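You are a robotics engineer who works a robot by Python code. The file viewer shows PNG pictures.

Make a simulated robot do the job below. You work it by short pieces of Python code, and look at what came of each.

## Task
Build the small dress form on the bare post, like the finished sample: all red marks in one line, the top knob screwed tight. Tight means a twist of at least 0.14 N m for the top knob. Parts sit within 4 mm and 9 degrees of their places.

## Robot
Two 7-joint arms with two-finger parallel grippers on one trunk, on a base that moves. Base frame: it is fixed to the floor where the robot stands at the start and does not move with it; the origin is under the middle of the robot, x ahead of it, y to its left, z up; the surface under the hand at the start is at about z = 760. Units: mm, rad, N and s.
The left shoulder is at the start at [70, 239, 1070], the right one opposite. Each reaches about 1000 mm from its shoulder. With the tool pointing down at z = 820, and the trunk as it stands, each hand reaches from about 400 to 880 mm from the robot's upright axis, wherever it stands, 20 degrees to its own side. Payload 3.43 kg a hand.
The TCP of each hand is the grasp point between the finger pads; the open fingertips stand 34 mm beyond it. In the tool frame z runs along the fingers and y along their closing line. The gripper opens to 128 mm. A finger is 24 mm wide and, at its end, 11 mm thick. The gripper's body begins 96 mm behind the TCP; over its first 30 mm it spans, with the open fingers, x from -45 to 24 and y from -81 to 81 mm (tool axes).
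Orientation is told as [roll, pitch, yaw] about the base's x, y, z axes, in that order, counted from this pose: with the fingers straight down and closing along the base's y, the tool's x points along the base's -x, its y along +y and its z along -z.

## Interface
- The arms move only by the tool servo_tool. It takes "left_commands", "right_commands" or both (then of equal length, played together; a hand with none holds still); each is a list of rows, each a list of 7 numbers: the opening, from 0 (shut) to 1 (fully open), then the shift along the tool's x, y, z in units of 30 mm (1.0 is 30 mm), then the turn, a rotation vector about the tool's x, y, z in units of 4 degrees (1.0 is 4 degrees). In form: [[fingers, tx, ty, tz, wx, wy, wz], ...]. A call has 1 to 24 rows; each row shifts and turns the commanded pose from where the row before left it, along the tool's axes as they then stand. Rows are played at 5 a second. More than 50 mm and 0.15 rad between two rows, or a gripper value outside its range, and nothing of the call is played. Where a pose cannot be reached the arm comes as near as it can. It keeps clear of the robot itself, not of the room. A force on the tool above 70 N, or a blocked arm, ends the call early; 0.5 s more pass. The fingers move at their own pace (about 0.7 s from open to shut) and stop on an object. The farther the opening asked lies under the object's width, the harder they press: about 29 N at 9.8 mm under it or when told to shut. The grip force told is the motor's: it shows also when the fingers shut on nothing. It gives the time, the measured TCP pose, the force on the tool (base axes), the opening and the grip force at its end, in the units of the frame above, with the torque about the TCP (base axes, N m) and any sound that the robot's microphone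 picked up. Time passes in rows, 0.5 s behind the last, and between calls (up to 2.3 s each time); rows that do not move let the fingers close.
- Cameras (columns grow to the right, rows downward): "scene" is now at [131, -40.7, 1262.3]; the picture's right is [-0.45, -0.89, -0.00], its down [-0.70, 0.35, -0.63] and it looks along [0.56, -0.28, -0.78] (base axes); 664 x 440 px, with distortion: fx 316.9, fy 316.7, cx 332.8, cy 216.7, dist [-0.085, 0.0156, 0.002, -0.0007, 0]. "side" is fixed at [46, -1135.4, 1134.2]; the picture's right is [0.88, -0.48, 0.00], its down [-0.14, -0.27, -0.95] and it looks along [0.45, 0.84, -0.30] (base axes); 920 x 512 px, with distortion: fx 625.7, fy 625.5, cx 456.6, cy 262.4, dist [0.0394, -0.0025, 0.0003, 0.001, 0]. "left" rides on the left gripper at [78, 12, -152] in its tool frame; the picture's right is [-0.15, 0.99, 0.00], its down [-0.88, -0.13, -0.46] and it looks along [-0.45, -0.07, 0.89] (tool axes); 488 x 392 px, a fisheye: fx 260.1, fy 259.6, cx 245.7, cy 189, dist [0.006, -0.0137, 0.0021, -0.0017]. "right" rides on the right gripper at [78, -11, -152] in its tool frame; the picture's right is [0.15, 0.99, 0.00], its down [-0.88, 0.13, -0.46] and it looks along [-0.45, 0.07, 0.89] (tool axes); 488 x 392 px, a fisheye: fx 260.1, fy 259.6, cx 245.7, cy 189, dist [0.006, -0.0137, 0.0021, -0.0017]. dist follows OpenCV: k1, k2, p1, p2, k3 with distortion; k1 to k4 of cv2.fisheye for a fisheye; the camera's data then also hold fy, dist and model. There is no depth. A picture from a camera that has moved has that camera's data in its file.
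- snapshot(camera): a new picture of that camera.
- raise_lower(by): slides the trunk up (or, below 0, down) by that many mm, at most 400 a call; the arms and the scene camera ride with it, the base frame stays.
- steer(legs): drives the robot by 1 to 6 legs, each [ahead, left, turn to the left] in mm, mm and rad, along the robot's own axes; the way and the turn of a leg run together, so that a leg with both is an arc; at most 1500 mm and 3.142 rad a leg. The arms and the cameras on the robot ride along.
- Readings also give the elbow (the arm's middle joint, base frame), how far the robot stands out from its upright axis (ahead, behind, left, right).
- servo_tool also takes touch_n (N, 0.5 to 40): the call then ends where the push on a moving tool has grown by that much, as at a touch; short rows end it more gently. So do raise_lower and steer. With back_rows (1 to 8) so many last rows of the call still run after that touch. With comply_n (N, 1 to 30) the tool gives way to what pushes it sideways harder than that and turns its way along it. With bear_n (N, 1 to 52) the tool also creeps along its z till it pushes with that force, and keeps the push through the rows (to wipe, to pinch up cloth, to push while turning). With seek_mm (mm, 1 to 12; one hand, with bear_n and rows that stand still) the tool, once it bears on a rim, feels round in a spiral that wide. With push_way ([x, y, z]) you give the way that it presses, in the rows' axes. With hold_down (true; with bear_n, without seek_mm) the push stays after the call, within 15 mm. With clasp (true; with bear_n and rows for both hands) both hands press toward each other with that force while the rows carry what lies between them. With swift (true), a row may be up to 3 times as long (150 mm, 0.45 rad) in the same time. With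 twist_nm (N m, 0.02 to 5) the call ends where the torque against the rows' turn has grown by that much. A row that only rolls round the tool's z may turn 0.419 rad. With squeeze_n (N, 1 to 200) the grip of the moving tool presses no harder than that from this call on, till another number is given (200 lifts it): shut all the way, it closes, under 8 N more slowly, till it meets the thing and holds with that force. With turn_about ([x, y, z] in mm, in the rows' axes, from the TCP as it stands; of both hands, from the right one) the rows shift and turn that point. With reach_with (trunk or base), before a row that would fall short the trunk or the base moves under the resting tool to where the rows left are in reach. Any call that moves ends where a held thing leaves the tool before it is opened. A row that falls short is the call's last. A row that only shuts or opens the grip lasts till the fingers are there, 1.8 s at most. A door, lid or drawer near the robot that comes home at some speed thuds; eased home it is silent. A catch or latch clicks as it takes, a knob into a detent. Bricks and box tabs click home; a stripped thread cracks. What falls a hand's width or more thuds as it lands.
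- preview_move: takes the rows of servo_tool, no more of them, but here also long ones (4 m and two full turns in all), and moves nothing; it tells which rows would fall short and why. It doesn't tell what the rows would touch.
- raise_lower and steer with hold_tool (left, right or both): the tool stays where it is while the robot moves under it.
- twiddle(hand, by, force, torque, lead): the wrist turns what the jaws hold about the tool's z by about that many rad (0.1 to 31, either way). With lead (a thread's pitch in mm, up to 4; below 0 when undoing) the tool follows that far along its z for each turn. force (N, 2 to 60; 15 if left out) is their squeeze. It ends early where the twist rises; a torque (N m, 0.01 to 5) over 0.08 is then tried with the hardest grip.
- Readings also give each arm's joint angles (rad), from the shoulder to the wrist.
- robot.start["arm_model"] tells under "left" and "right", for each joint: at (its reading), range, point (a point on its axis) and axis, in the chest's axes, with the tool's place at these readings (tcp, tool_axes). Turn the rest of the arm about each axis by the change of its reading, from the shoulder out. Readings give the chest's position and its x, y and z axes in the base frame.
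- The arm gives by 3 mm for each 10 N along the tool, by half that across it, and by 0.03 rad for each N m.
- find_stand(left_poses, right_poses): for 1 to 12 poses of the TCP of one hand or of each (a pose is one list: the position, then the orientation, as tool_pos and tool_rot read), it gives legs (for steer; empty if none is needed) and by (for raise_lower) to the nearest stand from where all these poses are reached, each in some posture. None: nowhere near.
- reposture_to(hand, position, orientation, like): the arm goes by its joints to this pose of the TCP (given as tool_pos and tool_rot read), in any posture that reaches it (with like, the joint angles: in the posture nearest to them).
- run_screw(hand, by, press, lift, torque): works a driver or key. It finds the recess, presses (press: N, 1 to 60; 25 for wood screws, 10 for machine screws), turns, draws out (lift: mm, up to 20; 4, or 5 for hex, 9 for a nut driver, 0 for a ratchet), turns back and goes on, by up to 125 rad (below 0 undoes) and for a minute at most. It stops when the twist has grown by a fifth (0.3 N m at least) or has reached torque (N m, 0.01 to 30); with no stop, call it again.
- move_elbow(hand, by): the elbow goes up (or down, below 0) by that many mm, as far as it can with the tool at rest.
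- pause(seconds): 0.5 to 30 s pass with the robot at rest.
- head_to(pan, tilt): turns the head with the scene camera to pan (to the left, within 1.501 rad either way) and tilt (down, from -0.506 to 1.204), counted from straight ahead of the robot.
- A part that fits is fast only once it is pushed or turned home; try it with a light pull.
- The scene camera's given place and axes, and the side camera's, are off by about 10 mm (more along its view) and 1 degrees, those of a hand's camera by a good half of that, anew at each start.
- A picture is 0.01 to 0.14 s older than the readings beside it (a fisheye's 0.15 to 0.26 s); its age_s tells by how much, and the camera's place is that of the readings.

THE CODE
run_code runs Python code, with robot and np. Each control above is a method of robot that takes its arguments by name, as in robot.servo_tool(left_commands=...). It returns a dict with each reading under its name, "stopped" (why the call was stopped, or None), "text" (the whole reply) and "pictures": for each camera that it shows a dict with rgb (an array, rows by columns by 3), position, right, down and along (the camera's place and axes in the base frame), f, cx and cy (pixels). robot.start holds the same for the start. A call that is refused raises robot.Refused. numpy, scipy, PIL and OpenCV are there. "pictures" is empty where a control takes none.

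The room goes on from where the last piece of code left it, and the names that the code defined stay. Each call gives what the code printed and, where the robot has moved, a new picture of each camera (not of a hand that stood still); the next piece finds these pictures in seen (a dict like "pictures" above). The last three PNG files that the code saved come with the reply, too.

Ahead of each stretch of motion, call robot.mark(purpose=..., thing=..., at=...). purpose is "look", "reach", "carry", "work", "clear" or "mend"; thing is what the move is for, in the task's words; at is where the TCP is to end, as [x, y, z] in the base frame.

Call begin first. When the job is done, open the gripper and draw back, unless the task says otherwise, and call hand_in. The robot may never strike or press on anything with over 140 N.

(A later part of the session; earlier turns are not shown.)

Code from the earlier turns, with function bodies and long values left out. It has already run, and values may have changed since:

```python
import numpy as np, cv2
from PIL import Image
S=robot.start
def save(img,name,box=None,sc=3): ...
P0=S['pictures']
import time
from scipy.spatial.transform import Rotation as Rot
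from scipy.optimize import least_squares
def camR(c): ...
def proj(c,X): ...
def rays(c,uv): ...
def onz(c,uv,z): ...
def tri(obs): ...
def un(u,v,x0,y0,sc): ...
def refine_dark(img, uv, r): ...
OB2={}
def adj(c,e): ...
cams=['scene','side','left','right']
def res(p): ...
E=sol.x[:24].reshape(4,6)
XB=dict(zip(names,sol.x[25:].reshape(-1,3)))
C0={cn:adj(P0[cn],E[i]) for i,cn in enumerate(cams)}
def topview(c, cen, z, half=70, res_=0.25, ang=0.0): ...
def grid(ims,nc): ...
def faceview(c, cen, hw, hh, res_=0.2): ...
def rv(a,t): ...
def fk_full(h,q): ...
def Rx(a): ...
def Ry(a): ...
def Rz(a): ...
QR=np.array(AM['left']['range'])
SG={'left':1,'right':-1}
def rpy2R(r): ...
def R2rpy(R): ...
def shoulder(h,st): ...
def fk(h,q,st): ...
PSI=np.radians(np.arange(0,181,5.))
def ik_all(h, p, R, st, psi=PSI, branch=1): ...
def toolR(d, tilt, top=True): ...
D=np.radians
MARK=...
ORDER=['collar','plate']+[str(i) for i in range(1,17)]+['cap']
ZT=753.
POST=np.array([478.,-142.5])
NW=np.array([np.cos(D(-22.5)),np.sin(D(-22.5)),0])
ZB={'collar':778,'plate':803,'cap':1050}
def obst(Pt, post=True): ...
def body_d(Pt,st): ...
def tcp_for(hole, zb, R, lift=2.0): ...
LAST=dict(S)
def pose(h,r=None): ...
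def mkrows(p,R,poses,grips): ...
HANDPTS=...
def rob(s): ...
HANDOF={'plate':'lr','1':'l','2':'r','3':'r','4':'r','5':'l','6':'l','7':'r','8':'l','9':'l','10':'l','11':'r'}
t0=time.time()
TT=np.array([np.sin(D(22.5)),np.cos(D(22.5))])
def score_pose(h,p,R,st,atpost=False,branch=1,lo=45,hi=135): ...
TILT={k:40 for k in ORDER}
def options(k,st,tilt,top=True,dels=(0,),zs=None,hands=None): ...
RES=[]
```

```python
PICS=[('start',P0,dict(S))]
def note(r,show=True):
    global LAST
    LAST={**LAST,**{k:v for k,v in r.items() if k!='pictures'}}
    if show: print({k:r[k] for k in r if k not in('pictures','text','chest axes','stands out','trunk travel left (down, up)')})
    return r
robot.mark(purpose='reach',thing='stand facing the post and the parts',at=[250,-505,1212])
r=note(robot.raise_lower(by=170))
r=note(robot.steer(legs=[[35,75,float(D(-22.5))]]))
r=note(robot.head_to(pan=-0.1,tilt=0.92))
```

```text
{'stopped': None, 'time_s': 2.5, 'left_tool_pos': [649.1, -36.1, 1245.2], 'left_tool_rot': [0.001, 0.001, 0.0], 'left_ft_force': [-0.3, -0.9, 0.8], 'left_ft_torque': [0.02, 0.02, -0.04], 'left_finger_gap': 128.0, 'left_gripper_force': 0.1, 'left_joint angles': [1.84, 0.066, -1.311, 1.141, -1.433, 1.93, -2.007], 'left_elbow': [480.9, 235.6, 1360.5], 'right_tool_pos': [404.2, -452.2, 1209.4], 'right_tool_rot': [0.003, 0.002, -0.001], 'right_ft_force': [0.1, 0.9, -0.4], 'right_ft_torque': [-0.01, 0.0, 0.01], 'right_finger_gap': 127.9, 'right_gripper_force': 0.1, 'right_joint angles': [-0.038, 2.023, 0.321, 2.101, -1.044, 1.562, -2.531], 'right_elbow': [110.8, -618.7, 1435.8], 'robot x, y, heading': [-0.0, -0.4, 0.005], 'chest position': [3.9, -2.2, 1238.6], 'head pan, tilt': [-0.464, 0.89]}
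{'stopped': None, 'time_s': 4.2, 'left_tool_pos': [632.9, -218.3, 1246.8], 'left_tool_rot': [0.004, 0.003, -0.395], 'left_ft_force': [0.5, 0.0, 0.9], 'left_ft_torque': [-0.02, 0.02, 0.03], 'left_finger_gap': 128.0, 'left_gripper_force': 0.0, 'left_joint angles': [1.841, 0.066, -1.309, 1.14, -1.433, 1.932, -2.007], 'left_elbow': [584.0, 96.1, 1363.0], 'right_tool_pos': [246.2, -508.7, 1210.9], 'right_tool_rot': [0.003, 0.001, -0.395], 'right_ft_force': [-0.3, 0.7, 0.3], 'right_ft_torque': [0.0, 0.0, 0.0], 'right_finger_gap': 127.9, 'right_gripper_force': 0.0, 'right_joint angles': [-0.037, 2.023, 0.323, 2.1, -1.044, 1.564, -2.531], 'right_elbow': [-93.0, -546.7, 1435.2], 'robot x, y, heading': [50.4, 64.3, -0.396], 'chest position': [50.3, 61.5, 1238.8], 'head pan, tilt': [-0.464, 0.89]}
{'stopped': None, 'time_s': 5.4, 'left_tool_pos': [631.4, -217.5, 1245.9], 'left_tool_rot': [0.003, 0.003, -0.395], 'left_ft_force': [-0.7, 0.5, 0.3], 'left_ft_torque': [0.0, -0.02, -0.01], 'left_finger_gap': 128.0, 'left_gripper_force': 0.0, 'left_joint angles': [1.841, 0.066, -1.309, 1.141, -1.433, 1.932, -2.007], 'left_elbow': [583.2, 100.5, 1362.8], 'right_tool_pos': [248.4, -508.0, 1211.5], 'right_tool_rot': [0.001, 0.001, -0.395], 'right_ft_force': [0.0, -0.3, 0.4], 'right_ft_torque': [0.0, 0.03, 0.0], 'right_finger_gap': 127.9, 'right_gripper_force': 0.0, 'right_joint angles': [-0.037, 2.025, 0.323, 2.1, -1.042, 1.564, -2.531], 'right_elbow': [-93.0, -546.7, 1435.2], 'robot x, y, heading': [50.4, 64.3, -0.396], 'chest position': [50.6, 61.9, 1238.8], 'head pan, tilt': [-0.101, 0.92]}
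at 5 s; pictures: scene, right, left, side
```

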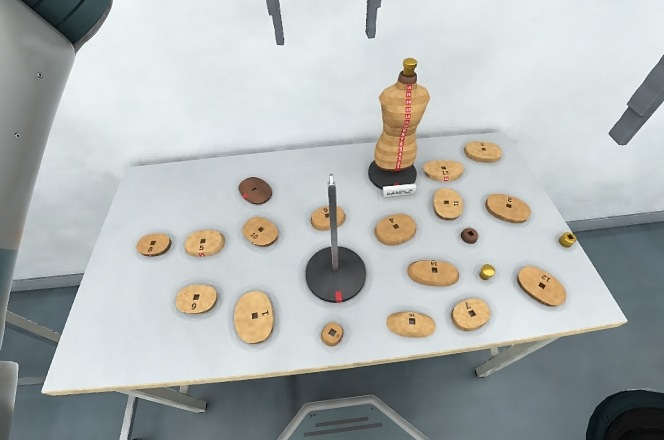

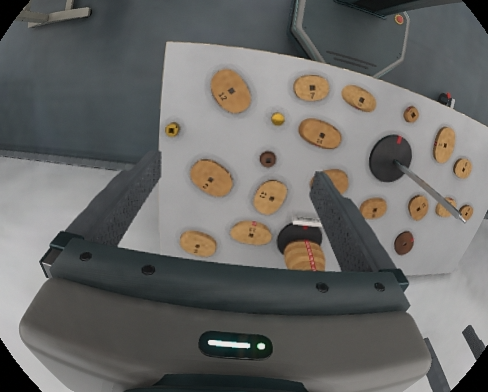

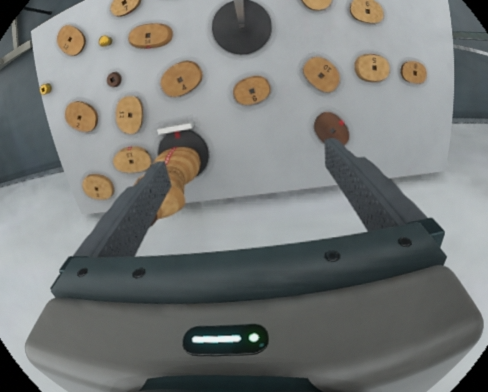

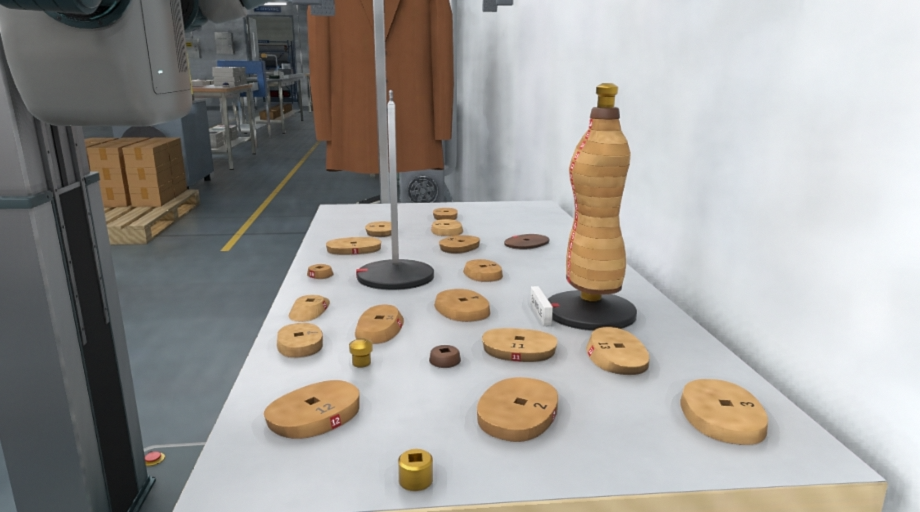

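```python
PICS.append(('stand',dict(seen),dict(LAST)))
for nm,PP,rr in PICS:
    for h in('left','right'):
        p,R=pose(h,rr); c=PP[h]; print(nm,h,(R.T@(c['position']-p)).round(2),(R.T@camR(c)).round(4).ravel())
def adjc(c,e):
    # mount error given in the camera's own frame
    c=dict(c); R=camR(c); c['position']=c['position']+R@e[:3]; R=R@Rot.from_rotvec(e[3:]).as_matrix()
    c['right'],c['down'],c['along']=R.T; return c
EC={cn:np.r_[camR(P0[cn]).T@E[i,:3],camR(P0[cn]).T@E[i,3:]] for i,cn in enumerate(cams)}
def cal(c,cn): return adjc(c,EC[cn])
def find_hole(c,X,kind='wood',search=6.,dbg=False):
    rs=0.25; half=22; im=topview(c,X,X[2],half,rs).astype(np.float32); g=im[...,0]
    n=g.shape[0]; yy,xx=np.mgrid[:n,:n]; gx=(xx+.5)*rs-half; gy=(yy+.5)*rs-half
    b=cv2.blur(g,(36,36)); b[np.hypot(gx,gy)>search]=1e9; j,i=np.unravel_index(b.argmin(),b.shape)
    rr=np.hypot(gx-gx[j,i],gy-gy[j,i]); ring=(rr>10.5)&(rr<12.5)
    hi=np.median(g[ring]); lo=np.percentile(g[rr<4.5],60)
    col=np.median(im[ring],0)
    if hi-lo<35 or col[0]<col[2]*1.35 or np.percentile(g[ring],12)<hi-0.5*(hi-lo): return None
    m=((g<(hi+lo)/2)&(rr<11.5)).astype(np.uint8); m=cv2.morphologyEx(m,cv2.MORPH_OPEN,np.ones((9,9),np.uint8))
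    _,l=cv2.connectedComponents(m); k=l[j,i]
    if k==0: return None
    mk=l==k; A=mk.sum()*rs*rs
    if not 110<A<230: return None
    u,v=gx[mk].mean(),gy[mk].mean(); Xh=np.array([X[0]-v,X[1]-u,X[2]])
    zc=(-(gy[mk]-v))+1j*(-(gx[mk]-u)); ang=np.degrees(np.angle(-(zc**4).sum())/4)
    return proj(c,Xh)[0],Xh,A,ang
OBS=[]   # (picture index, camera, part, uv)
def collect(i,parts,cns=None):
    PP=PICS[i][1]; n=0
    for cn in (cns or PP):
        if cn=='side' and i>0: continue
        c=cal(PP[cn],cn)
        for k in parts:
            X=XB[k]; v=X-c['position']; L=np.linalg.norm(v); uv=proj(c,X)[0]; H,W_=c['rgb'].shape[:2]
            if not(8<uv[0]<W_-8 and 8<uv[1]<H-8) or v@c['along']/L<0.55: continue
            if 13/L*c['f']*(-v[2]/L)<2.2: continue
            o=find_hole(c,X)
            if o is not None: OBS.append((i,cn,k,o[0])); n+=1
    return n
WOOD=[str(i) for i in range(1,17)]
print(collect(0,WOOD+['collar']),collect(1,WOOD+['collar']))
for k in('tip','plate','cap'):
    for cn,uv in OB2[k].items(): OBS.append((0,cn,k,np.array(uv)))
def bundle(verbose=True,pn=0.3):
    global EC
    ks=sorted({o[2] for o in OBS}); views=sorted({(o[0],o[1]) for o in OBS if o[1]!='side'}); nv=len(views)
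    grp={}
    for o in OBS: grp.setdefault((o[0],o[1]),[]).append(o)
    wi=[i for i,k in enumerate(ks) if k.isdigit()]
    def camof(p,key):
        c=adjc(PICS[key[0]][1][key[1]],p[6*cams.index(key[1]):][:6])
        if key in views: c=adjc(c,p[25+6*views.index(key):][:6])
        return c
    def res(p,raw=False):
        X=p[25+6*nv:].reshape(-1,3); r=[]; rw=[]
        for key,ob in grp.items():
            d=proj(camof(p,key),X[[ks.index(o[2]) for o in ob]])-np.array([o[3] for o in ob])
            s=np.array([0.15 if o[2].isdigit() else 0.5 for o in ob])[:,None]; r.append((d/s).ravel()); rw+=list(zip(ob,d))
        if raw: return rw
        for i in range(4):
            s=1 if i<2 else 0.55; r+=[p[6*i:6*i+3]/(7*s),p[6*i+3:6*i+6]/(0.012*s)]
        V=p[25:25+6*nv].reshape(-1,6); r+=[(V[:,:3]/pn).ravel(),(V[:,3:]/0.0005).ravel(),(X[wi,2]-p[24])/0.1]
        return np.concatenate(r)
    p0=np.r_[np.concatenate([EC[c] for c in cams]),XB['1'][2],np.zeros(6*nv),np.concatenate([XB[k] for k in ks])]
    so=least_squares(res,p0,x_scale='jac',loss='soft_l1',f_scale=1.5,max_nfev=40); p=so.x
    EC={c:p[6*i:6*i+6].copy() for i,c in enumerate(cams)}
    for k,x in zip(ks,p[25+6*nv:].reshape(-1,3)): XB[k]=x.copy()
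    if verbose:
        cov=np.linalg.pinv(so.jac.T@so.jac); sd=np.sqrt(np.diag(cov)); rw=res(p,True)
        print('ztop %.2f +- %.2f'%(p[24],sd[24]),'px rms',np.sqrt(np.mean([d@d/2 for o,d in rw])).round(3),len(rw))
        for i,c in enumerate(cams): print(c,EC[c][:3].round(2),np.degrees(EC[c][3:]).round(2),'sd',sd[6*i:6*i+3].round(2))
        for j,v in enumerate(views): print(' ',v,len(grp[v]),p[25+6*j:][:3].round(2),(1000*p[28+6*j:][:3]).round(2))
        print('outliers',[(o[:3],d.round(1).tolist()) for o,d in rw if np.hypot(*d)>0.6])
        print('tip',XB['tip'].round(2))
bundle(pn=0.8)
```

```text
start left [  77.75   10.75 -152.71] [-0.146 -0.88  -0.451  0.989 -0.13  -0.067 -0.    -0.456  0.89 ]
start right [  77.49  -11.98 -150.37] [ 0.149 -0.88  -0.452  0.989  0.133  0.068  0.    -0.457  0.889]
stand left [  76.51   11.87 -152.24] [-0.148 -0.88  -0.452  0.989 -0.131 -0.069  0.002 -0.457  0.889]
stand right [  79.07  -13.25 -150.83] [ 0.147 -0.881 -0.449  0.989  0.13   0.068 -0.001 -0.454  0.891]
44 42
ztop 769.22 +- 3.61 px rms 0.111 96
scene [-13.77   5.7    6.18] [-0.16 -0.78  1.32] sd [2.33 2.55 2.83]
side [5.83 6.13 4.21] [-0.14  0.51 -0.13] sd [4.49 3.44 3.91]
left [ 2.69  1.46 -0.66] [-0.22 -0.15 -0.58] sd [2.41 2.5  2.94]
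right [  7.68  -4.21 -10.3 ] [0.04 0.16 0.37] sd [2.39 2.48 3.11]
  (0, 'left') 10 [-0.05 -0.37  0.06] [ 0.05 -0.41  0.63]
  (0, 'right') 13 [-0.02 -0.92 -0.23] [ 0.21 -0.09  0.04]
  (0, 'scene') 18 [-0.02  0.   -0.16] [-0.01 -0.08 -0.03]
  (1, 'left') 13 [ 0.16  0.44 -0.08] [-0.07  0.39 -0.73]
  (1, 'right') 13 [0.23 0.67 0.  ] [-0.21  0.1  -0.01]
  (1, 'scene') 16 [-0.09  0.06  0.23] [0.   0.06 0.06]
outliers [((0, 'right', 'tip'), [-0.8, -0.4])]
tip [ 476.03 -138.16 1081.41]
at 5 s; pictures: none, as the robot has not moved
```

```python
def stand(r=None):
    r=r or LAST; A=np.array(r['chest axes']); hd=np.arctan2(A[0][1],A[0][0]); c=np.array(r['chest position'])
    o=c-Rz(hd)@np.array([4.,0,0]); return (o[0],o[1],hd,c[2]+0.5)
st=stand(); print(st); ZT=754.; POST=XB['tip'][:2].copy()
for k in ORDER[1:13]:
    print(k,*[o for o in options(k,st,D(TILT[k]),True,(0,-15,15,-30,30),hands='lr')[:4]],sep='\n     ')
def smooth_path(wps,vmax=45.,wmax=0.14,win=2.5):
    # wps: rows of x,y,z,d,tilt,grip ; gives rounded, eased rows
    Wp=np.array(wps,float); dl=np.diff(Wp,axis=0)
    vm=np.broadcast_to(vmax,len(dl))
    T=np.maximum(np.maximum(np.linalg.norm(dl[:,:3],axis=1)/vm,np.hypot(dl[:,3],dl[:,4])/wmax),1e-3)
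    ts=np.r_[0,np.cumsum(T)]; n=int(np.ceil(ts[-1]+win-1e-6)); tt=np.arange(1,n+1)/n*(ts[-1]+win)
    sub=np.linspace(0,win,15)
    return np.stack([np.mean([np.interp(tt-s,ts,Wp[:,j]) for s in sub],0) for j in range(6)],1)
def w2poses(Wr): return [(w[:3].copy(),toolR(w[3],w[4])) for w in Wr]
def jac(h,q,st):
    p,R,_,_=fk(h,q,st); J=np.zeros((6,7))
    for i in range(7):
        q2=np.array(q,float); q2[i]+=1e-5; p2,R2,_,_=fk(h,q2,st)
        dR=R2@R.T; J[:3,i]=(p2-p)/1e-5/300; J[3:,i]=np.array([dR[2,1]-dR[1,2],dR[0,2]-dR[2,0],dR[1,0]-dR[0,1]])/2/1e-5
    return p,R,J
def swivel(h,q,st):
    p,R,El,W=fk(h,q,st); Sh=shoulder(h,st); u=(W-Sh)/np.linalg.norm(W-Sh); dn=np.array([0,0,-1.]); dn-=u*(dn@u); dn/=np.linalg.norm(dn)
    return np.degrees(np.arctan2((El-Sh)@(SG[h]*np.cross(u,dn)),(El-Sh)@dn))
def sim(h,q,st,poses,pull=0.0,q0=None):
    q=np.array(q,float); out=[]
    for p2,R2 in poses:
        for it in range(6):
            p,R,J=jac(h,q,st); e=np.r_[(p2-p)/300,Rot.from_matrix(R2@R.T).as_rotvec()]
            free=np.ones(7)
            for _ in range(3):
                Jf=J*free; Ji=Jf.T@np.linalg.inv(Jf@Jf.T+1e-4*np.eye(6)); dq=Ji@e
                if pull and it<3: dq+=free*((np.eye(7)-Ji@Jf)@(pull*(q0-q)))
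                bad=((q+dq<QR[:,0]+0.03)&(dq<0))|((q+dq>QR[:,1]-0.03)&(dq>0))
                if not bad.any(): break
                free[bad]=0
            q=q+dq*min(1,0.3/(np.abs(dq).max()+1e-9))
        out.append(np.r_[q,np.linalg.norm(e)])
    return np.array(out)
def clear_q(h,q,st):
    p,R,El,W=fk(h,q,st); Sh=shoulder(h,st); t=np.linspace(0,1,12)[:,None]
    return min((obst(El*(1-t)+W*t)-45).min(),(obst(Sh*(1-t)+El*t)-58).min(),(obst(W+90*t*R[:,2])-42).min()),obst(p+HANDPTS@R.T).min()
def report(h,Wr,q=None,st_=None,step=3):
    st_=st_ or stand(); Q=sim(h,LAST[h+'_joint angles'] if q is None else q,st_,w2poses(Wr))
    for i in list(range(0,len(Q)-1,step))+[len(Q)-1]:
        print(i,Wr[i,:3].round(),np.degrees(Wr[i,3:5]).round(),Q[i,:7].round(2),'e%.3f'%Q[i,7],'sw%.0f'%swivel(h,Q[i,:7],st_),np.round(clear_q(h,Q[i,:7],st_)))
    return Q[-1,:7]
```

```text
(np.float64(46.90931560887786), np.float64(63.442351686590115), np.float64(-0.39584493303847523), np.float64(1239.3))
plate
     (0.3, 'rL', 0, (0.3, 105, np.float64(1239.3)), (0.31, 55, np.float64(1239.3)))
     (0.24, 'rL', 15, (0.41, 80, np.float64(1239.3)), (0.45, 65, np.float64(1239.3)))
     (0.18, 'rL', 30, (0.38, 80, np.float64(1239.3)), (0.5, 75, np.float64(1239.3)))
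     (0.11, 'lF', 0, (1.03, 80, np.float64(1239.3)), (0.14, 110, np.float64(1239.3)))
1
     (0.26, 'lB', 0, (0.3, 65, np.float64(1239.3)), (0.29, 115, np.float64(1239.3)))
     (0.11, 'lB', 15, (0.2, 60, np.float64(1239.3)), (0.38, 110, np.float64(1239.3)))
     (0.09, 'lB', -15, (0.41, 65, np.float64(1239.3)), (0.18, 120, np.float64(1239.3)))
     (0.05, 'rF', -15, (0.36, 65, np.float64(1239.3)), (0.14, 120, np.float64(1239.3)))
2
     (0.29, 'rL', 0, (0.29, 115, np.float64(1239.3)), (0.31, 55, np.float64(1239.3)))
     (0.24, 'rL', 15, (0.32, 115, np.float64(1239.3)), (0.45, 65, np.float64(1239.3)))
     (0.18, 'rL', 30, (0.33, 110, np.float64(1239.3)), (0.5, 75, np.float64(1239.3)))
     (0.13, 'rB', -30, (0.28, 110, np.float64(1239.3)), (0.48, 100, np.float64(1239.3)))
3
     (0.25, 'rB', 0, (0.62, 105, np.float64(1239.3)), (0.28, 115, np.float64(1239.3)))
     (0.21, 'rB', -15, (0.48, 110, np.float64(1239.3)), (0.39, 110, np.float64(1239.3)))
     (0.15, 'rB', -30, (0.46, 110, np.float64(1239.3)), (0.48, 100, np.float64(1239.3)))
     (0.1, 'rB', 15, (0.68, 70, np.float64(1239.3)), (0.19, 120, np.float64(1239.3)))
4
     (0.1, 'rB', 15, (0.3, 60, np.float64(1239.3)), (0.19, 125, np.float64(1239.3)))
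     (0.02, 'rB', 0, (0.05, 55, np.float64(1239.3)), (0.28, 115, np.float64(1239.3)))
     (0.0, 'rL', -15, (0.06, 100, np.float64(1239.3)), (0.18, 55, np.float64(1239.3)))
     (-0.01, 'rL', 0, (-0.01, 95, np.float64(1239.3)), (0.31, 55, np.float64(1239.3)))
5
     (0.3, 'lR', 0, (0.85, 95, np.float64(1239.3)), (0.33, 55, np.float64(1239.3)))
     (0.24, 'lR', -15, (0.71, 100, np.float64(1239.3)), (0.47, 65, np.float64(1239.3)))
     (0.18, 'lR', -30, (0.56, 105, np.float64(1239.3)), (0.5, 75, np.float64(1239.3)))
     (0.15, 'lB', 30, (0.33, 115, np.float64(1239.3)), (0.5, 100, np.float64(1239.3)))
6
     (0.02, 'rB', 15, (0.11, 85, np.float64(1239.3)), (0.21, 125, np.float64(1239.3)))
     (-0.02, 'rB', 30, (0.3, 65, np.float64(1239.3)), (0.13, 125, np.float64(1239.3)))
     (-0.05, 'lF', 30, (0.32, 65, np.float64(1239.3)), (0.1, 120, np.float64(1239.3)))
     (-0.07, 'rL', 0, (-0.07, 125, np.float64(1239.3)), (0.31, 55, np.float64(1239.3)))
7
     (0.06, 'rF', -15, (0.36, 105, np.float64(1239.3)), (0.15, 120, np.float64(1239.3)))
     (0.04, 'rL', 0, (0.04, 115, np.float64(1239.3)), (0.31, 55, np.float64(1239.3)))
     (0.03, 'rL', -15, (0.09, 115, np.float64(1239.3)), (0.18, 55, np.float64(1239.3)))
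     (0.02, 'rF', 0, (0.3, 110, np.float64(1239.3)), (0.05, 105, np.float64(1239.3)))
8
     (0.27, 'lR', 0, (0.7, 100, np.float64(1239.3)), (0.27, 65, np.float64(1239.3)))
     (0.21, 'lR', 15, (0.8, 95, np.float64(1239.3)), (0.27, 65, np.float64(1239.3)))
     (0.21, 'lR', -15, (0.6, 105, np.float64(1239.3)), (0.27, 65, np.float64(1239.3)))
     (0.2, 'lF', 0, (0.53, 90, np.float64(1239.3)), (0.23, 110, np.float64(1239.3)))
9
     (0.18, 'lR', 0, (0.54, 80, np.float64(1239.3)), (0.18, 65, np.float64(1239.3)))
     (0.15, 'lB', 0, (0.43, 105, np.float64(1239.3)), (0.18, 95, np.float64(1239.3)))
     (0.13, 'lF', 0, (0.16, 60, np.float64(1239.3)), (0.18, 100, np.float64(1239.3)))
     (0.12, 'lR', 15, (0.47, 70, np.float64(1239.3)), (0.18, 65, np.float64(1239.3)))
10
     (0.23, 'lR', 0, (0.61, 95, np.float64(1239.3)), (0.23, 70, np.float64(1239.3)))
     (0.2, 'rB', 0, (0.29, 85, np.float64(1239.3)), (0.23, 100, np.float64(1239.3)))
     (0.2, 'lF', 0, (0.68, 90, np.float64(1239.3)), (0.23, 105, np.float64(1239.3)))
     (0.17, 'lR', 15, (0.69, 95, np.float64(1239.3)), (0.23, 70, np.float64(1239.3)))
11
     (0.22, 'rL', 0, (0.22, 80, np.float64(1239.3)), (0.25, 75, np.float64(1239.3)))
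     (0.2, 'rF', 0, (0.7, 85, np.float64(1239.3)), (0.23, 100, np.float64(1239.3)))
     (0.19, 'rL', -15, (0.37, 90, np.float64(1239.3)), (0.25, 75, np.float64(1239.3)))
     (0.16, 'rF', -15, (0.74, 85, np.float64(1239.3)), (0.25, 105, np.float64(1239.3)))
at 5 s; pictures: none, as the robot has not moved
```

```python
def wp_now(h,g=None,dnear=0.):
    p,R=pose(h); y=R[:,1]; d=np.arctan2(y[1],y[0])+np.pi/2; d=dnear+(d-dnear+np.pi)%(2*np.pi)-np.pi
    f=np.array([np.cos(d),np.sin(d),0]); tilt=np.arctan2(R[:,2]@f,-R[2,2])
    return [*p,d,tilt,LAST[h+'_finger_gap']/128 if g is None else g]
def wp(hole,zb,d,tilt,g,lift=2.,back=0.):
    R=toolR(D(d),D(tilt)); return [*(tcp_for(hole,zb,R,lift)-back*R[:,2]),D(d),D(tilt),g]
a=wp_now('right',1,D(150)); b=wp(XB['collar'],ZT,27,40,0.55,lift=6+55)
WR=smooth_path([a,b]); print(len(WR)); qR=report('right',WR)
c=[b,wp(XB['collar'],ZT,27,40,0.55,lift=6),wp(XB['collar'],ZT+90,27,40,0.),wp(POST+[-40,-110],1095,67.5,40,0.),wp(POST,1095,67.5,40,0.),wp(POST,780,67.5,40,0.)]
print(); report('right',smooth_path(c),qR)
a=wp_now('left',1,D(150)); b=wp(XB['1'],ZT,255,40,1,lift=2+70)
WL=smooth_path([a,[570,60,1130,D(205),D(20),1],b]); print(len(WL)); qL=report('left',WL)
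c=[b,wp(XB['1'],ZT,255,40,1),wp(XB['1'],ZT+90,255,40,0.),wp(POST+[0,130],1095,180,40,0.),wp(POST,1095,157.5,40,0.),wp(POST,810,157.5,40,0.)]
print(); report('left',smooth_path(c),qL)
for h,W_ in(('right',WR),('left',WL)):
    print(robot.preview_move(**{h+'_commands':mkrows(*pose(h),w2poses(W_),W_[:,5])})['text'])
```

```text
20
0 [ 248. -510. 1207.] [156.   1.] [-0.07  2.03  0.32  2.09 -1.05  1.55 -2.52] e0.000 sw103 [420. 356.]
3 [ 248. -536. 1155.] [137.   6.] [-0.16  2.03  0.22  2.02 -1.06  1.49 -2.3 ] e0.000 sw109 [414. 324.]
6 [ 248. -568. 1093.] [115.  13.] [-0.28  1.99  0.14  1.89 -1.02  1.41 -2.08] e0.000 sw113 [395. 309.]
9 [ 247. -599. 1030.] [92. 20.] [-0.39  1.91  0.09  1.74 -0.94  1.31 -1.91] e0.000 sw116 [397. 314.]
12 [ 247. -631.  968.] [70. 27.] [-0.49  1.8   0.07  1.61 -0.85  1.18 -1.76] e0.000 sw117 [420. 335.]
15 [ 246. -662.  905.] [47. 34.] [-0.61  1.68  0.09  1.5  -0.74  1.   -1.65] e0.000 sw117 [420. 373.]
18 [ 246. -688.  853.] [29. 40.] [-0.85  1.64  0.18  1.45 -0.5   0.75 -1.68] e0.000 sw124 [420. 385.]
19 [ 246. -691.  849.] [27. 40.] [-0.88  1.64  0.19  1.45 -0.46  0.72 -1.7 ] e0.000 sw125 [420. 385.]

0 [ 246. -691.  839.] [27. 40.] [-0.98  1.67  0.23  1.43 -0.35  0.7  -1.78] e0.000 sw129 [420. 385.]
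3 [ 248. -685.  858.] [28. 40.] [-0.7   1.6   0.09  1.48 -0.58  0.75 -1.6 ] e0.000 sw120 [420. 384.]
6 [ 287. -596.  936.] [36. 40.] [-0.76  1.46  0.51  1.79 -1.07  0.95 -1.14] e0.000 sw97 [409. 315.]
9 [ 334. -486. 1000.] [46. 40.] [-0.74  1.62  0.54  2.03 -1.06  0.89 -0.96] e0.000 sw99 [331. 214.]
12 [ 381. -377. 1064.] [57. 40.] [-0.77  1.91  0.62  2.17 -0.93  0.75 -0.88] e0.000 sw107 [282. 158.]
15 [ 428. -266. 1122.] [66. 40.] [-0.83  2.21  0.79  2.19 -0.77  0.66 -0.83] e0.000 sw113 [229. 122.]
18 [ 467. -162. 1110.] [67. 40.] [-0.88  2.51  0.83  2.21 -0.78  0.41 -0.67] e0.000 sw124 [138.  73.]
21 [ 470. -153.  984.] [67. 40.] [-1.1   2.52  0.75  2.23 -1.27  0.23 -0.39] e0.081 sw126 [83. 68.]
24 [ 470. -153.  852.] [67. 40.] [-1.1   2.52  0.49  2.24 -1.23  0.04 -0.59] e0.380 sw137 [133.  79.]
26 [ 470. -153.  816.] [67. 40.] [-1.1   2.52  0.45  2.24 -0.76  0.01 -1.1 ] e0.474 sw139 [146.  88.]
17
0 [ 630. -209. 1243.] [159.   1.] [ 1.83  0.08 -1.31  1.16 -1.43  1.93 -1.98] e0.000 sw83 [247. 181.]
3 [ 609. -115. 1203.] [175.   8.] [ 1.73  0.32 -1.28  1.5  -1.29  1.93 -1.56] e0.000 sw79 [263. 146.]
6 [ 583.    0. 1155.] [195.  16.] [ 1.62  0.65 -1.24  1.83 -1.16  1.82 -1.19] e0.000 sw77 [252. 122.]
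9 [ 550.   63. 1075.] [215.  24.] [ 1.44  0.92 -1.24  2.08 -1.19  1.56 -0.94] e0.000 sw78 [246. 150.]
12 [510.  71. 961.] [236.  32.] [ 1.16  1.09 -1.31  2.26 -1.44  1.15 -0.68] e0.000 sw85 [235. 156.]
15 [476.  77. 868.] [254.  39.] [ 0.87  1.17 -1.39  2.34 -1.84  0.77 -0.41] e0.000 sw94 [255. 168.]
16 [473.  77. 860.] [255.  40.] [ 0.84  1.18 -1.4   2.34 -1.88  0.74 -0.37] e0.000 sw95 [257. 170.]

0 [473.  77. 850.] [255.  40.] [ 0.83  1.17 -1.41  2.32 -1.9   0.72 -0.38] e0.000 sw96 [257. 170.]
3 [474.  77. 842.] [255.  40.] [ 0.82  1.16 -1.42  2.31 -1.9   0.71 -0.4 ] e0.000 sw96 [256. 169.]
6 [478.  58. 937.] [238.  40.] [ 1.06  1.11 -1.35  2.3  -1.47  0.97 -0.7 ] e0.000 sw88 [230. 130.]
9 [ 483.   31. 1017.] [214.  40.] [ 1.26  0.93 -1.29  2.14 -1.13  1.3  -1.01] e0.000 sw81 [192.  81.]
12 [ 489.    4. 1096.] [190.  40.] [ 1.41  0.7  -1.25  1.94 -0.92  1.62 -1.24] e0.000 sw76 [181.  50.]
15 [ 491.  -84. 1131.] [167.  40.] [ 1.5   0.35 -1.27  1.62 -0.89  1.88 -1.5 ] e0.000 sw75 [151.  25.]
18 [ 490. -144. 1057.] [158.  40.] [ 1.43  0.17 -1.35  1.41 -1.05  1.93 -1.73] e0.000 sw76 [93. 72.]
21 [ 490. -144.  923.] [158.  40.] [ 1.26  0.16 -1.44  1.35 -1.23  1.83 -1.89] e0.000 sw77 [60. 26.]
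24 [ 490. -144.  846.] [158.  40.] [ 1.17  0.14 -1.5   1.24 -1.32  1.77 -2.  ] e0.000 sw77 [60. 21.]
every row is in reach
every row is in reach
at 5 s; pictures: scene, side
```

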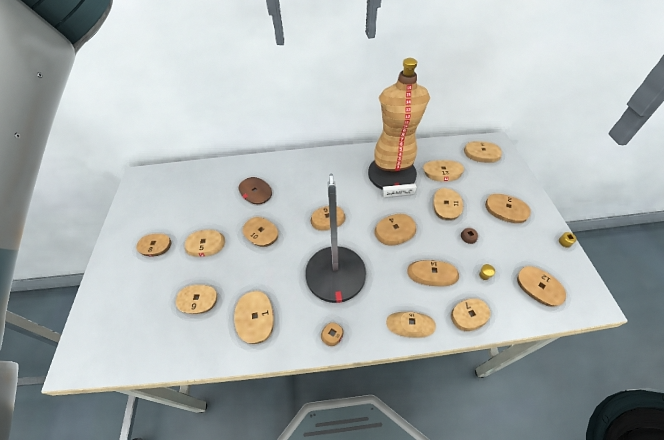

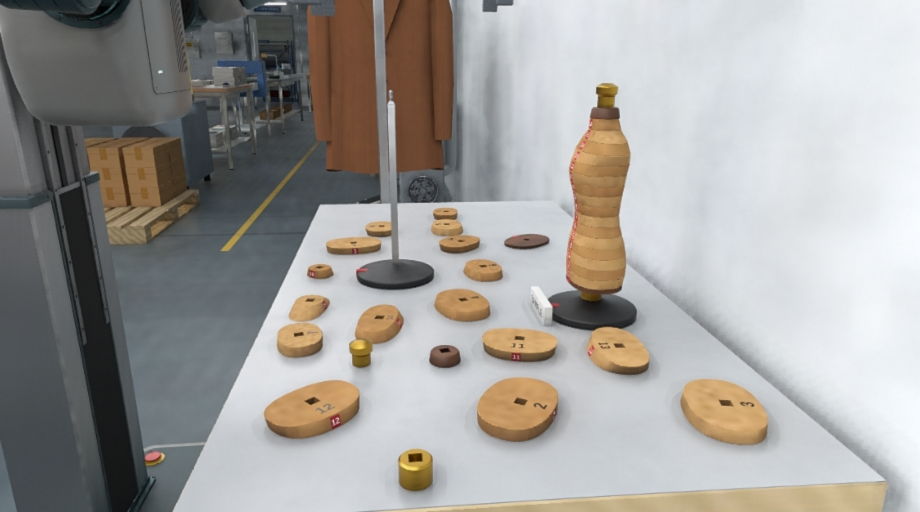

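```python
def mount(h):
    s=SG[h]; t=np.array([77.5,11.5*s,-152.4]); al=-t/np.linalg.norm(t); rt=np.array([-11.5*s,77.5,0]); rt/=np.linalg.norm(rt)
    return t,np.stack([rt,np.cross(al,rt),al],1)
def pose_c(h,c):
    t,M=mount(h); R=camR(c)@M.T; return c['position']-R@t,R
CMD={h:pose_c(h,PICS[1][1][h]) for h in('left','right')}
LOG=[]
def play(paths,show=True,**kw):
    # paths: hand -> (poses, grips); pads the shorter, splits into calls of 24 rows
    n=max(len(v[0]) for v in paths.values()); rows={}
    for h,(ps,gs) in paths.items():
        ps=list(ps)+[ps[-1]]*(n-len(ps)); gs=list(gs)+[gs[-1]]*(n-len(gs)); rows[h]=(mkrows(*CMD[h],ps,gs),ps)
    nc=int(np.ceil(n/24)); m=int(np.ceil(n/nc))
    for i in range(0,n,m):
        r=robot.servo_tool(**{h+'_commands':rows[h][0][i:i+m] for h in rows},**kw); note(r,False)
        bad=r['stopped'] is not None or 'short' in r['text']
        for h in rows:
            CMD[h]=rows[h][1][min(i+m,n)-1]
            pc,Rc=pose_c(h,r['pictures'][h]) if h in r['pictures'] else pose(h)
            LOG.append((h,CMD[h],pose(h),(pc,Rc),r[h+'_joint angles'],bad))
            if show: print(h,'t',r['time_s'],'pos',pc.round(1),'err',(pc-CMD[h][0]).round(1),'rd',(pose(h)[0]-pc).round(1),'rot',np.degrees(Rot.from_matrix(Rc@CMD[h][1].T).as_rotvec()).round(2),'F',r[h+'_ft_force'],'T',r[h+'_ft_torque'],'gap',r[h+'_finger_gap'],r[h+'_gripper_force'],'\n   q',r[h+'_joint angles'],'sw %.0f'%swivel(h,r[h+'_joint angles'],stand()),'chest z',r['chest position'][2])
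            if bad: CMD[h]=(pc,Rc)
        extra=[k for k in r if not(k.startswith(('left_','right_')) or k in S)]
        if bad or extra: print('STOP',r['stopped'],{k:r[k] for k in extra})
        if bad: break
    return r
def W2(Wr): return (w2poses(Wr),Wr[:,5])
robot.mark(purpose='reach',thing='brass collar (right hand), slice 1 (left hand)',at=WR[-1,:3].round().tolist())
r=play({'right':W2(WR),'left':W2(WL)})
print(r['text'][:1500]); print(qR,qL)
```

```text
right t 11.1 pos [ 247.  -689.1  851.4] err [1.2 1.7 2.6] rd [0. 0. 0.] rot [-0.12 -0.25 -0.22] F [0.6, 0.3, 0.2] T [-0.01, 0.0, -0.01] gap 69.8 0.0 
   q [-0.792, 1.599, 0.159, 1.466, -0.55, 0.738, -1.632] sw 121 chest z 1238.4
left t 11.1 pos [472.7  78.1 861. ] err [-0.8  0.9  1.2] rd [0. 0. 0.] rot [ 0.26 -0.39  0.2 ] F [0.3, 0.1, 0.3] T [-0.01, -0.02, -0.01] gap 128.0 0.0 
   q [1.189, 1.171, -1.82, 2.356, -1.96, 0.588, -0.251] sw 105 chest z 1238.4
STOP None {"left joints allow a turn about the tool's z of": [3.316, -3.316], "right joints allow a turn about the tool's z of": [5.76, -1.396]}
time_s: 11.1
left_tool_pos: [472.7, 78.1, 861.0]
left_tool_rot: [-0.007, 0.692, 1.308]
left_ft_force: [0.3, 0.1, 0.3]
left_ft_torque: [-0.01, -0.02, -0.01]
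left_finger_gap: 128.0
left_gripper_force: 0.0
left_joint angles: [1.189, 1.171, -1.82, 2.356, -1.96, 0.588, -0.251]
left_elbow: [520.3, 542.6, 1159.4]
right_tool_pos: [247.0, -689.1, 851.4]
right_tool_rot: [0.005, 0.701, -2.671]
right_ft_force: [0.6, 0.3, 0.2]
right_ft_torque: [-0.01, 0.0, -0.01]
right_finger_gap: 69.8
right_gripper_force: 0.0
right_joint angles: [-0.792, 1.599, 0.159, 1.466, -0.55, 0.738, -1.632]
right_elbow: [-114.6, -590.1, 1227.6]
left joints allow a turn about the tool's z of: [3.316, -3.316]
right joints allow a turn about the tool's z of: [5.76, -1.396]
trunk travel left (down, up): [-719.0, 221.0]
robot x, y, heading: [50.4, 64.3, -0.396]
stands out: [530.0, 299.0, 694.0, 801.0]
chest position: [50.7, 64.0, 1238.4]
chest axes: [[0.9227, -0.3856, -0.0021], [0.3856, 0.9227, 0.001], [0.0016, -0.0017, 1.0]]
head pan, tilt: [-0.101, 0.92]
[-0.88   1.639  0.189  1.45  -0.457  0.725 -1.698] [ 0.84   1.176 -1.399  2.339 -1.884  0.735 -0.373]
at 11 s; pictures: scene, right, left, side
```

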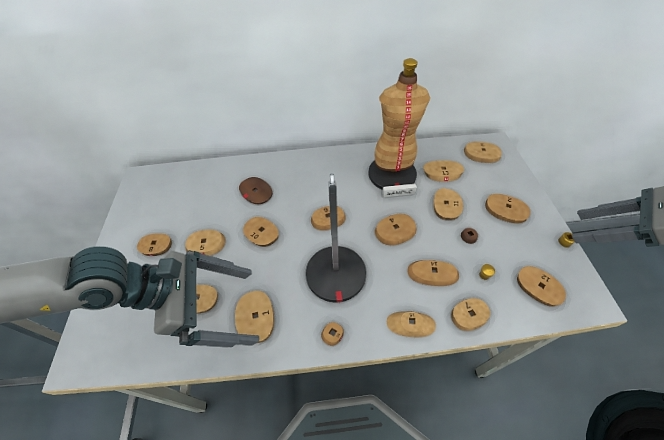

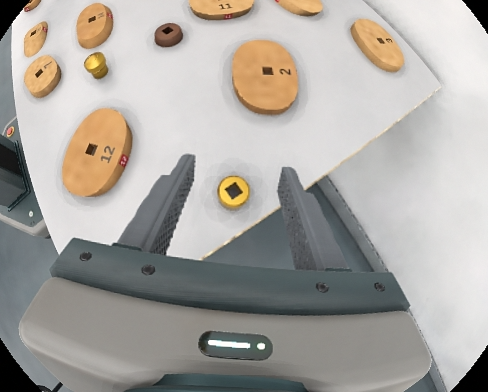

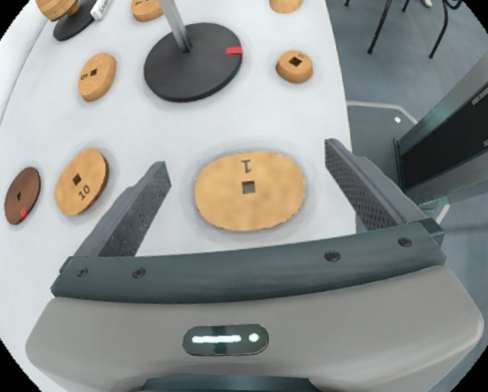

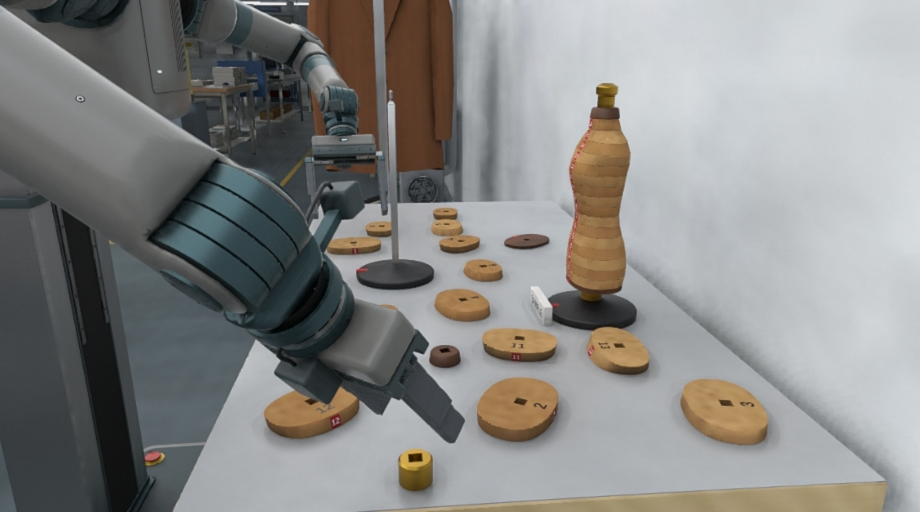

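```python
print(r['pictures'].keys())
PICS.append(('pre1',dict(seen),dict(LAST)))
for h in('left','right'):
    pc,Rc=pose_c(h,seen[h]); print(h,(pc-CMD[h][0]).round(2),(pose(h)[0]-pc).round(2),np.degrees(Rot.from_matrix(Rc@CMD[h][1].T).as_rotvec()).round(2))
    c2=robot.snapshot(camera=h)['pictures'][h]; print(c2['position'],seen[h]['position'],c2['age_s'])
print(collect(2,WOOD+['collar'])); bundle(pn=0.4)
def planeview(c,o,ex,ey,xr,yr,res_=0.25,tick=10):
    U,V=np.meshgrid(np.arange(xr[0],xr[1],res_),np.arange(yr[1],yr[0],-res_))
    X=o+U[...,None]*ex+V[...,None]*ey; uv=proj(c,X.reshape(-1,3)).reshape(*U.shape,2).astype(np.float32)
    im=cv2.remap(np.ascontiguousarray(c['rgb']),uv[...,0],uv[...,1],cv2.INTER_CUBIC)
    for t in range(int(np.ceil(xr[0]/tick))*tick,int(xr[1]),tick):
        p=int((t-xr[0])/res_); cv2.line(im,(p,0),(p,8),(0,0,255),1); cv2.putText(im,str(t),(p-10,20),0,0.35,(0,0,255),1)
    for t in range(int(np.ceil(yr[0]/tick))*tick,int(yr[1]),tick):
        p=int((yr[1]-t)/res_); cv2.line(im,(0,p),(8,p),(0,0,255),1); cv2.putText(im,str(t),(10,p+4),0,0.35,(0,0,255),1)
    return im
p,R=pose_c('right',seen['right']); cs=cal(seen['side'],'side'); print(R.T@(cs['position']-p))
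im=planeview(cs,p-11.5*R[:,1],R[:,2],R[:,0],(-260,60),(-90,130))
Image.fromarray(im).save('a.png')
```

```text
dict_keys([])
left [-1.85  0.64  1.38] [ 1.1   0.22 -0.14] [ 0.15 -0.21  0.08]
[ 469.8  117.7 1027.8] [ 469.8  117.7 1027.8] 0.213
right [ 1.77 -0.35  2.28] [-0.59  2.02  0.37] [-0.07 -0.29 -0.26]
[ 207.1 -698.  1017.4] [ 207.1 -698.  1017.4] 0.239
24
ztop 773.19 +- 1.27 px rms 0.108 120
scene [-12.26   2.31   4.6 ] [-0.14 -0.89  1.26] sd [0.85 0.86 1.98]
side [8.67 2.21 4.14] [-0.15  0.44 -0.17] sd [1.21 1.45 1.49]
left [ 1.69  4.04 -3.23] [-0.25 -0.07 -0.62] sd [0.82 0.89 1.74]
right [  6.42  -1.52 -11.96] [-0.01  0.24  0.28] sd [0.5  0.67 1.77]
  (0, 'left') 10 [-0.11 -0.3  -0.23] [ 0.28 -0.52  0.3 ]
  (0, 'right') 13 [-0.16 -0.76 -0.67] [ 0.6  -0.24  0.13]
  (0, 'scene') 18 [-0.05 -0.13 -0.1 ] [ 0.08 -0.06 -0.02]
  (1, 'left') 13 [ 0.29  0.4  -0.1 ] [-0.22  0.75 -0.82]
  (1, 'right') 13 [0.38 0.58 0.04] [-0.56  0.25  0.3 ]
  (1, 'scene') 16 [-0.01  0.05  0.1 ] [-0.04  0.07  0.13]
  (2, 'left') 4 [-0.14 -0.03  0.31] [-0.08 -0.11  0.24]
  (2, 'right') 5 [-0.13  0.04  0.44] [-0.02  0.01 -0.45]
  (2, 'scene') 15 [0.04 0.08 0.02] [-0.05 -0.03 -0.08]
outliers [((0, 'right', 'tip'), [-0.9, -0.3])]
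tip [ 477.07 -139.41 1085.02]
[-104.204  312.287 -453.234]
at 11 s; pictures: a.png
```

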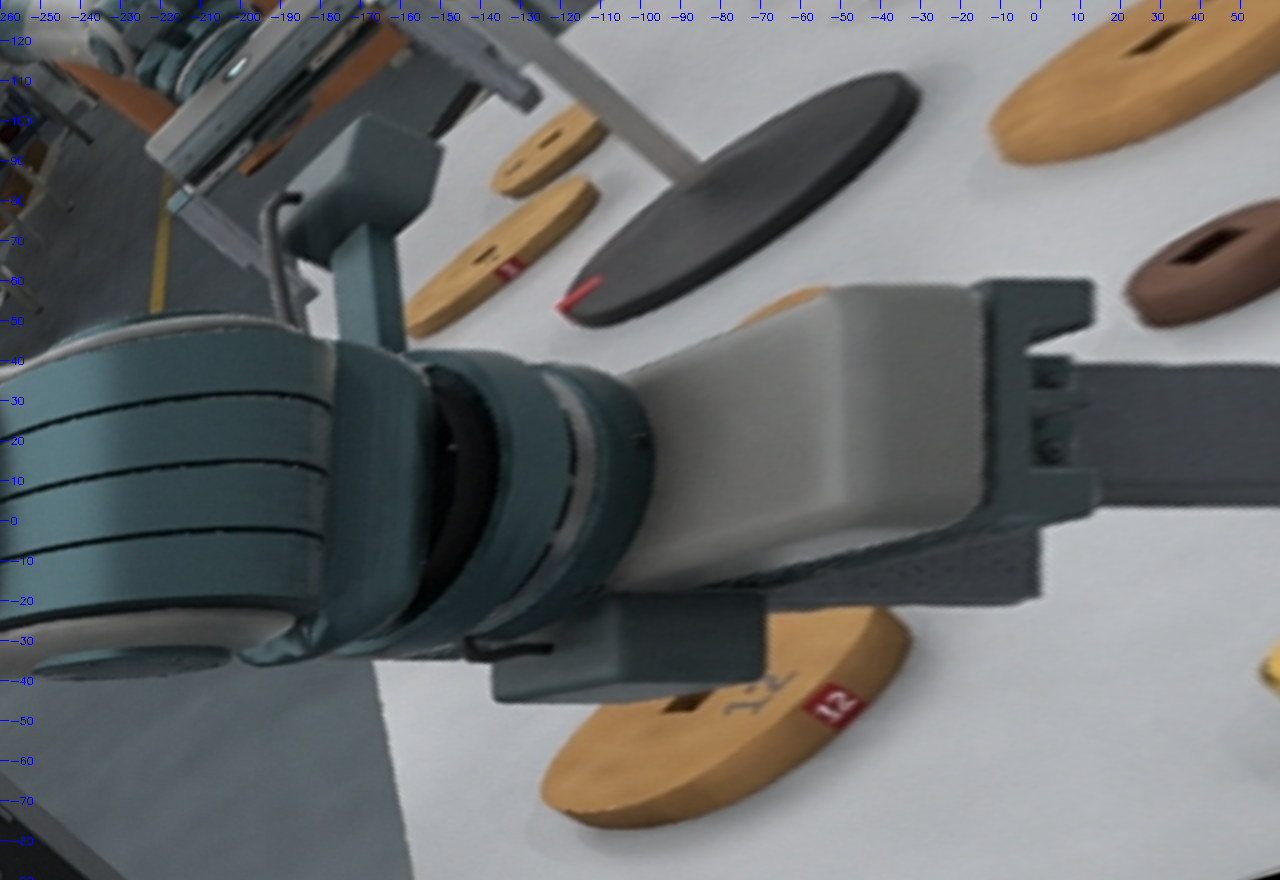

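```python
def overlay(c,pts,box,sc=8,col=(255,0,0)):
    x0,y0,x1,y1=box; im=cv2.resize(np.ascontiguousarray(c['rgb'][y0:y1,x0:x1]),None,fx=sc,fy=sc,interpolation=cv2.INTER_CUBIC)
    for u,v in proj(c,pts): cv2.circle(im,(int((u-x0+.5)*sc),int((v-y0+.5)*sc)),2,col,-1)
    return im
def tippts(h,c,gap):
    p,R=pose_c(h,c); return np.array([p+R@np.array([x,s*(gap/2+e),34]) for s in(-1,1) for x in(12,-12) for e in(0,11)])
ims=[]
for h,i,gap in(('right',2,69.8),('right',1,127.9),('left',2,128)):
    c=PICS[i][1][h]; ims.append(overlay(cal(c,h),tippts(h,c,gap),(130,130,360,200),8))
Image.fromarray(np.vstack(ims)).save('a.png')
```

```text
at 11 s; pictures: a.png
```

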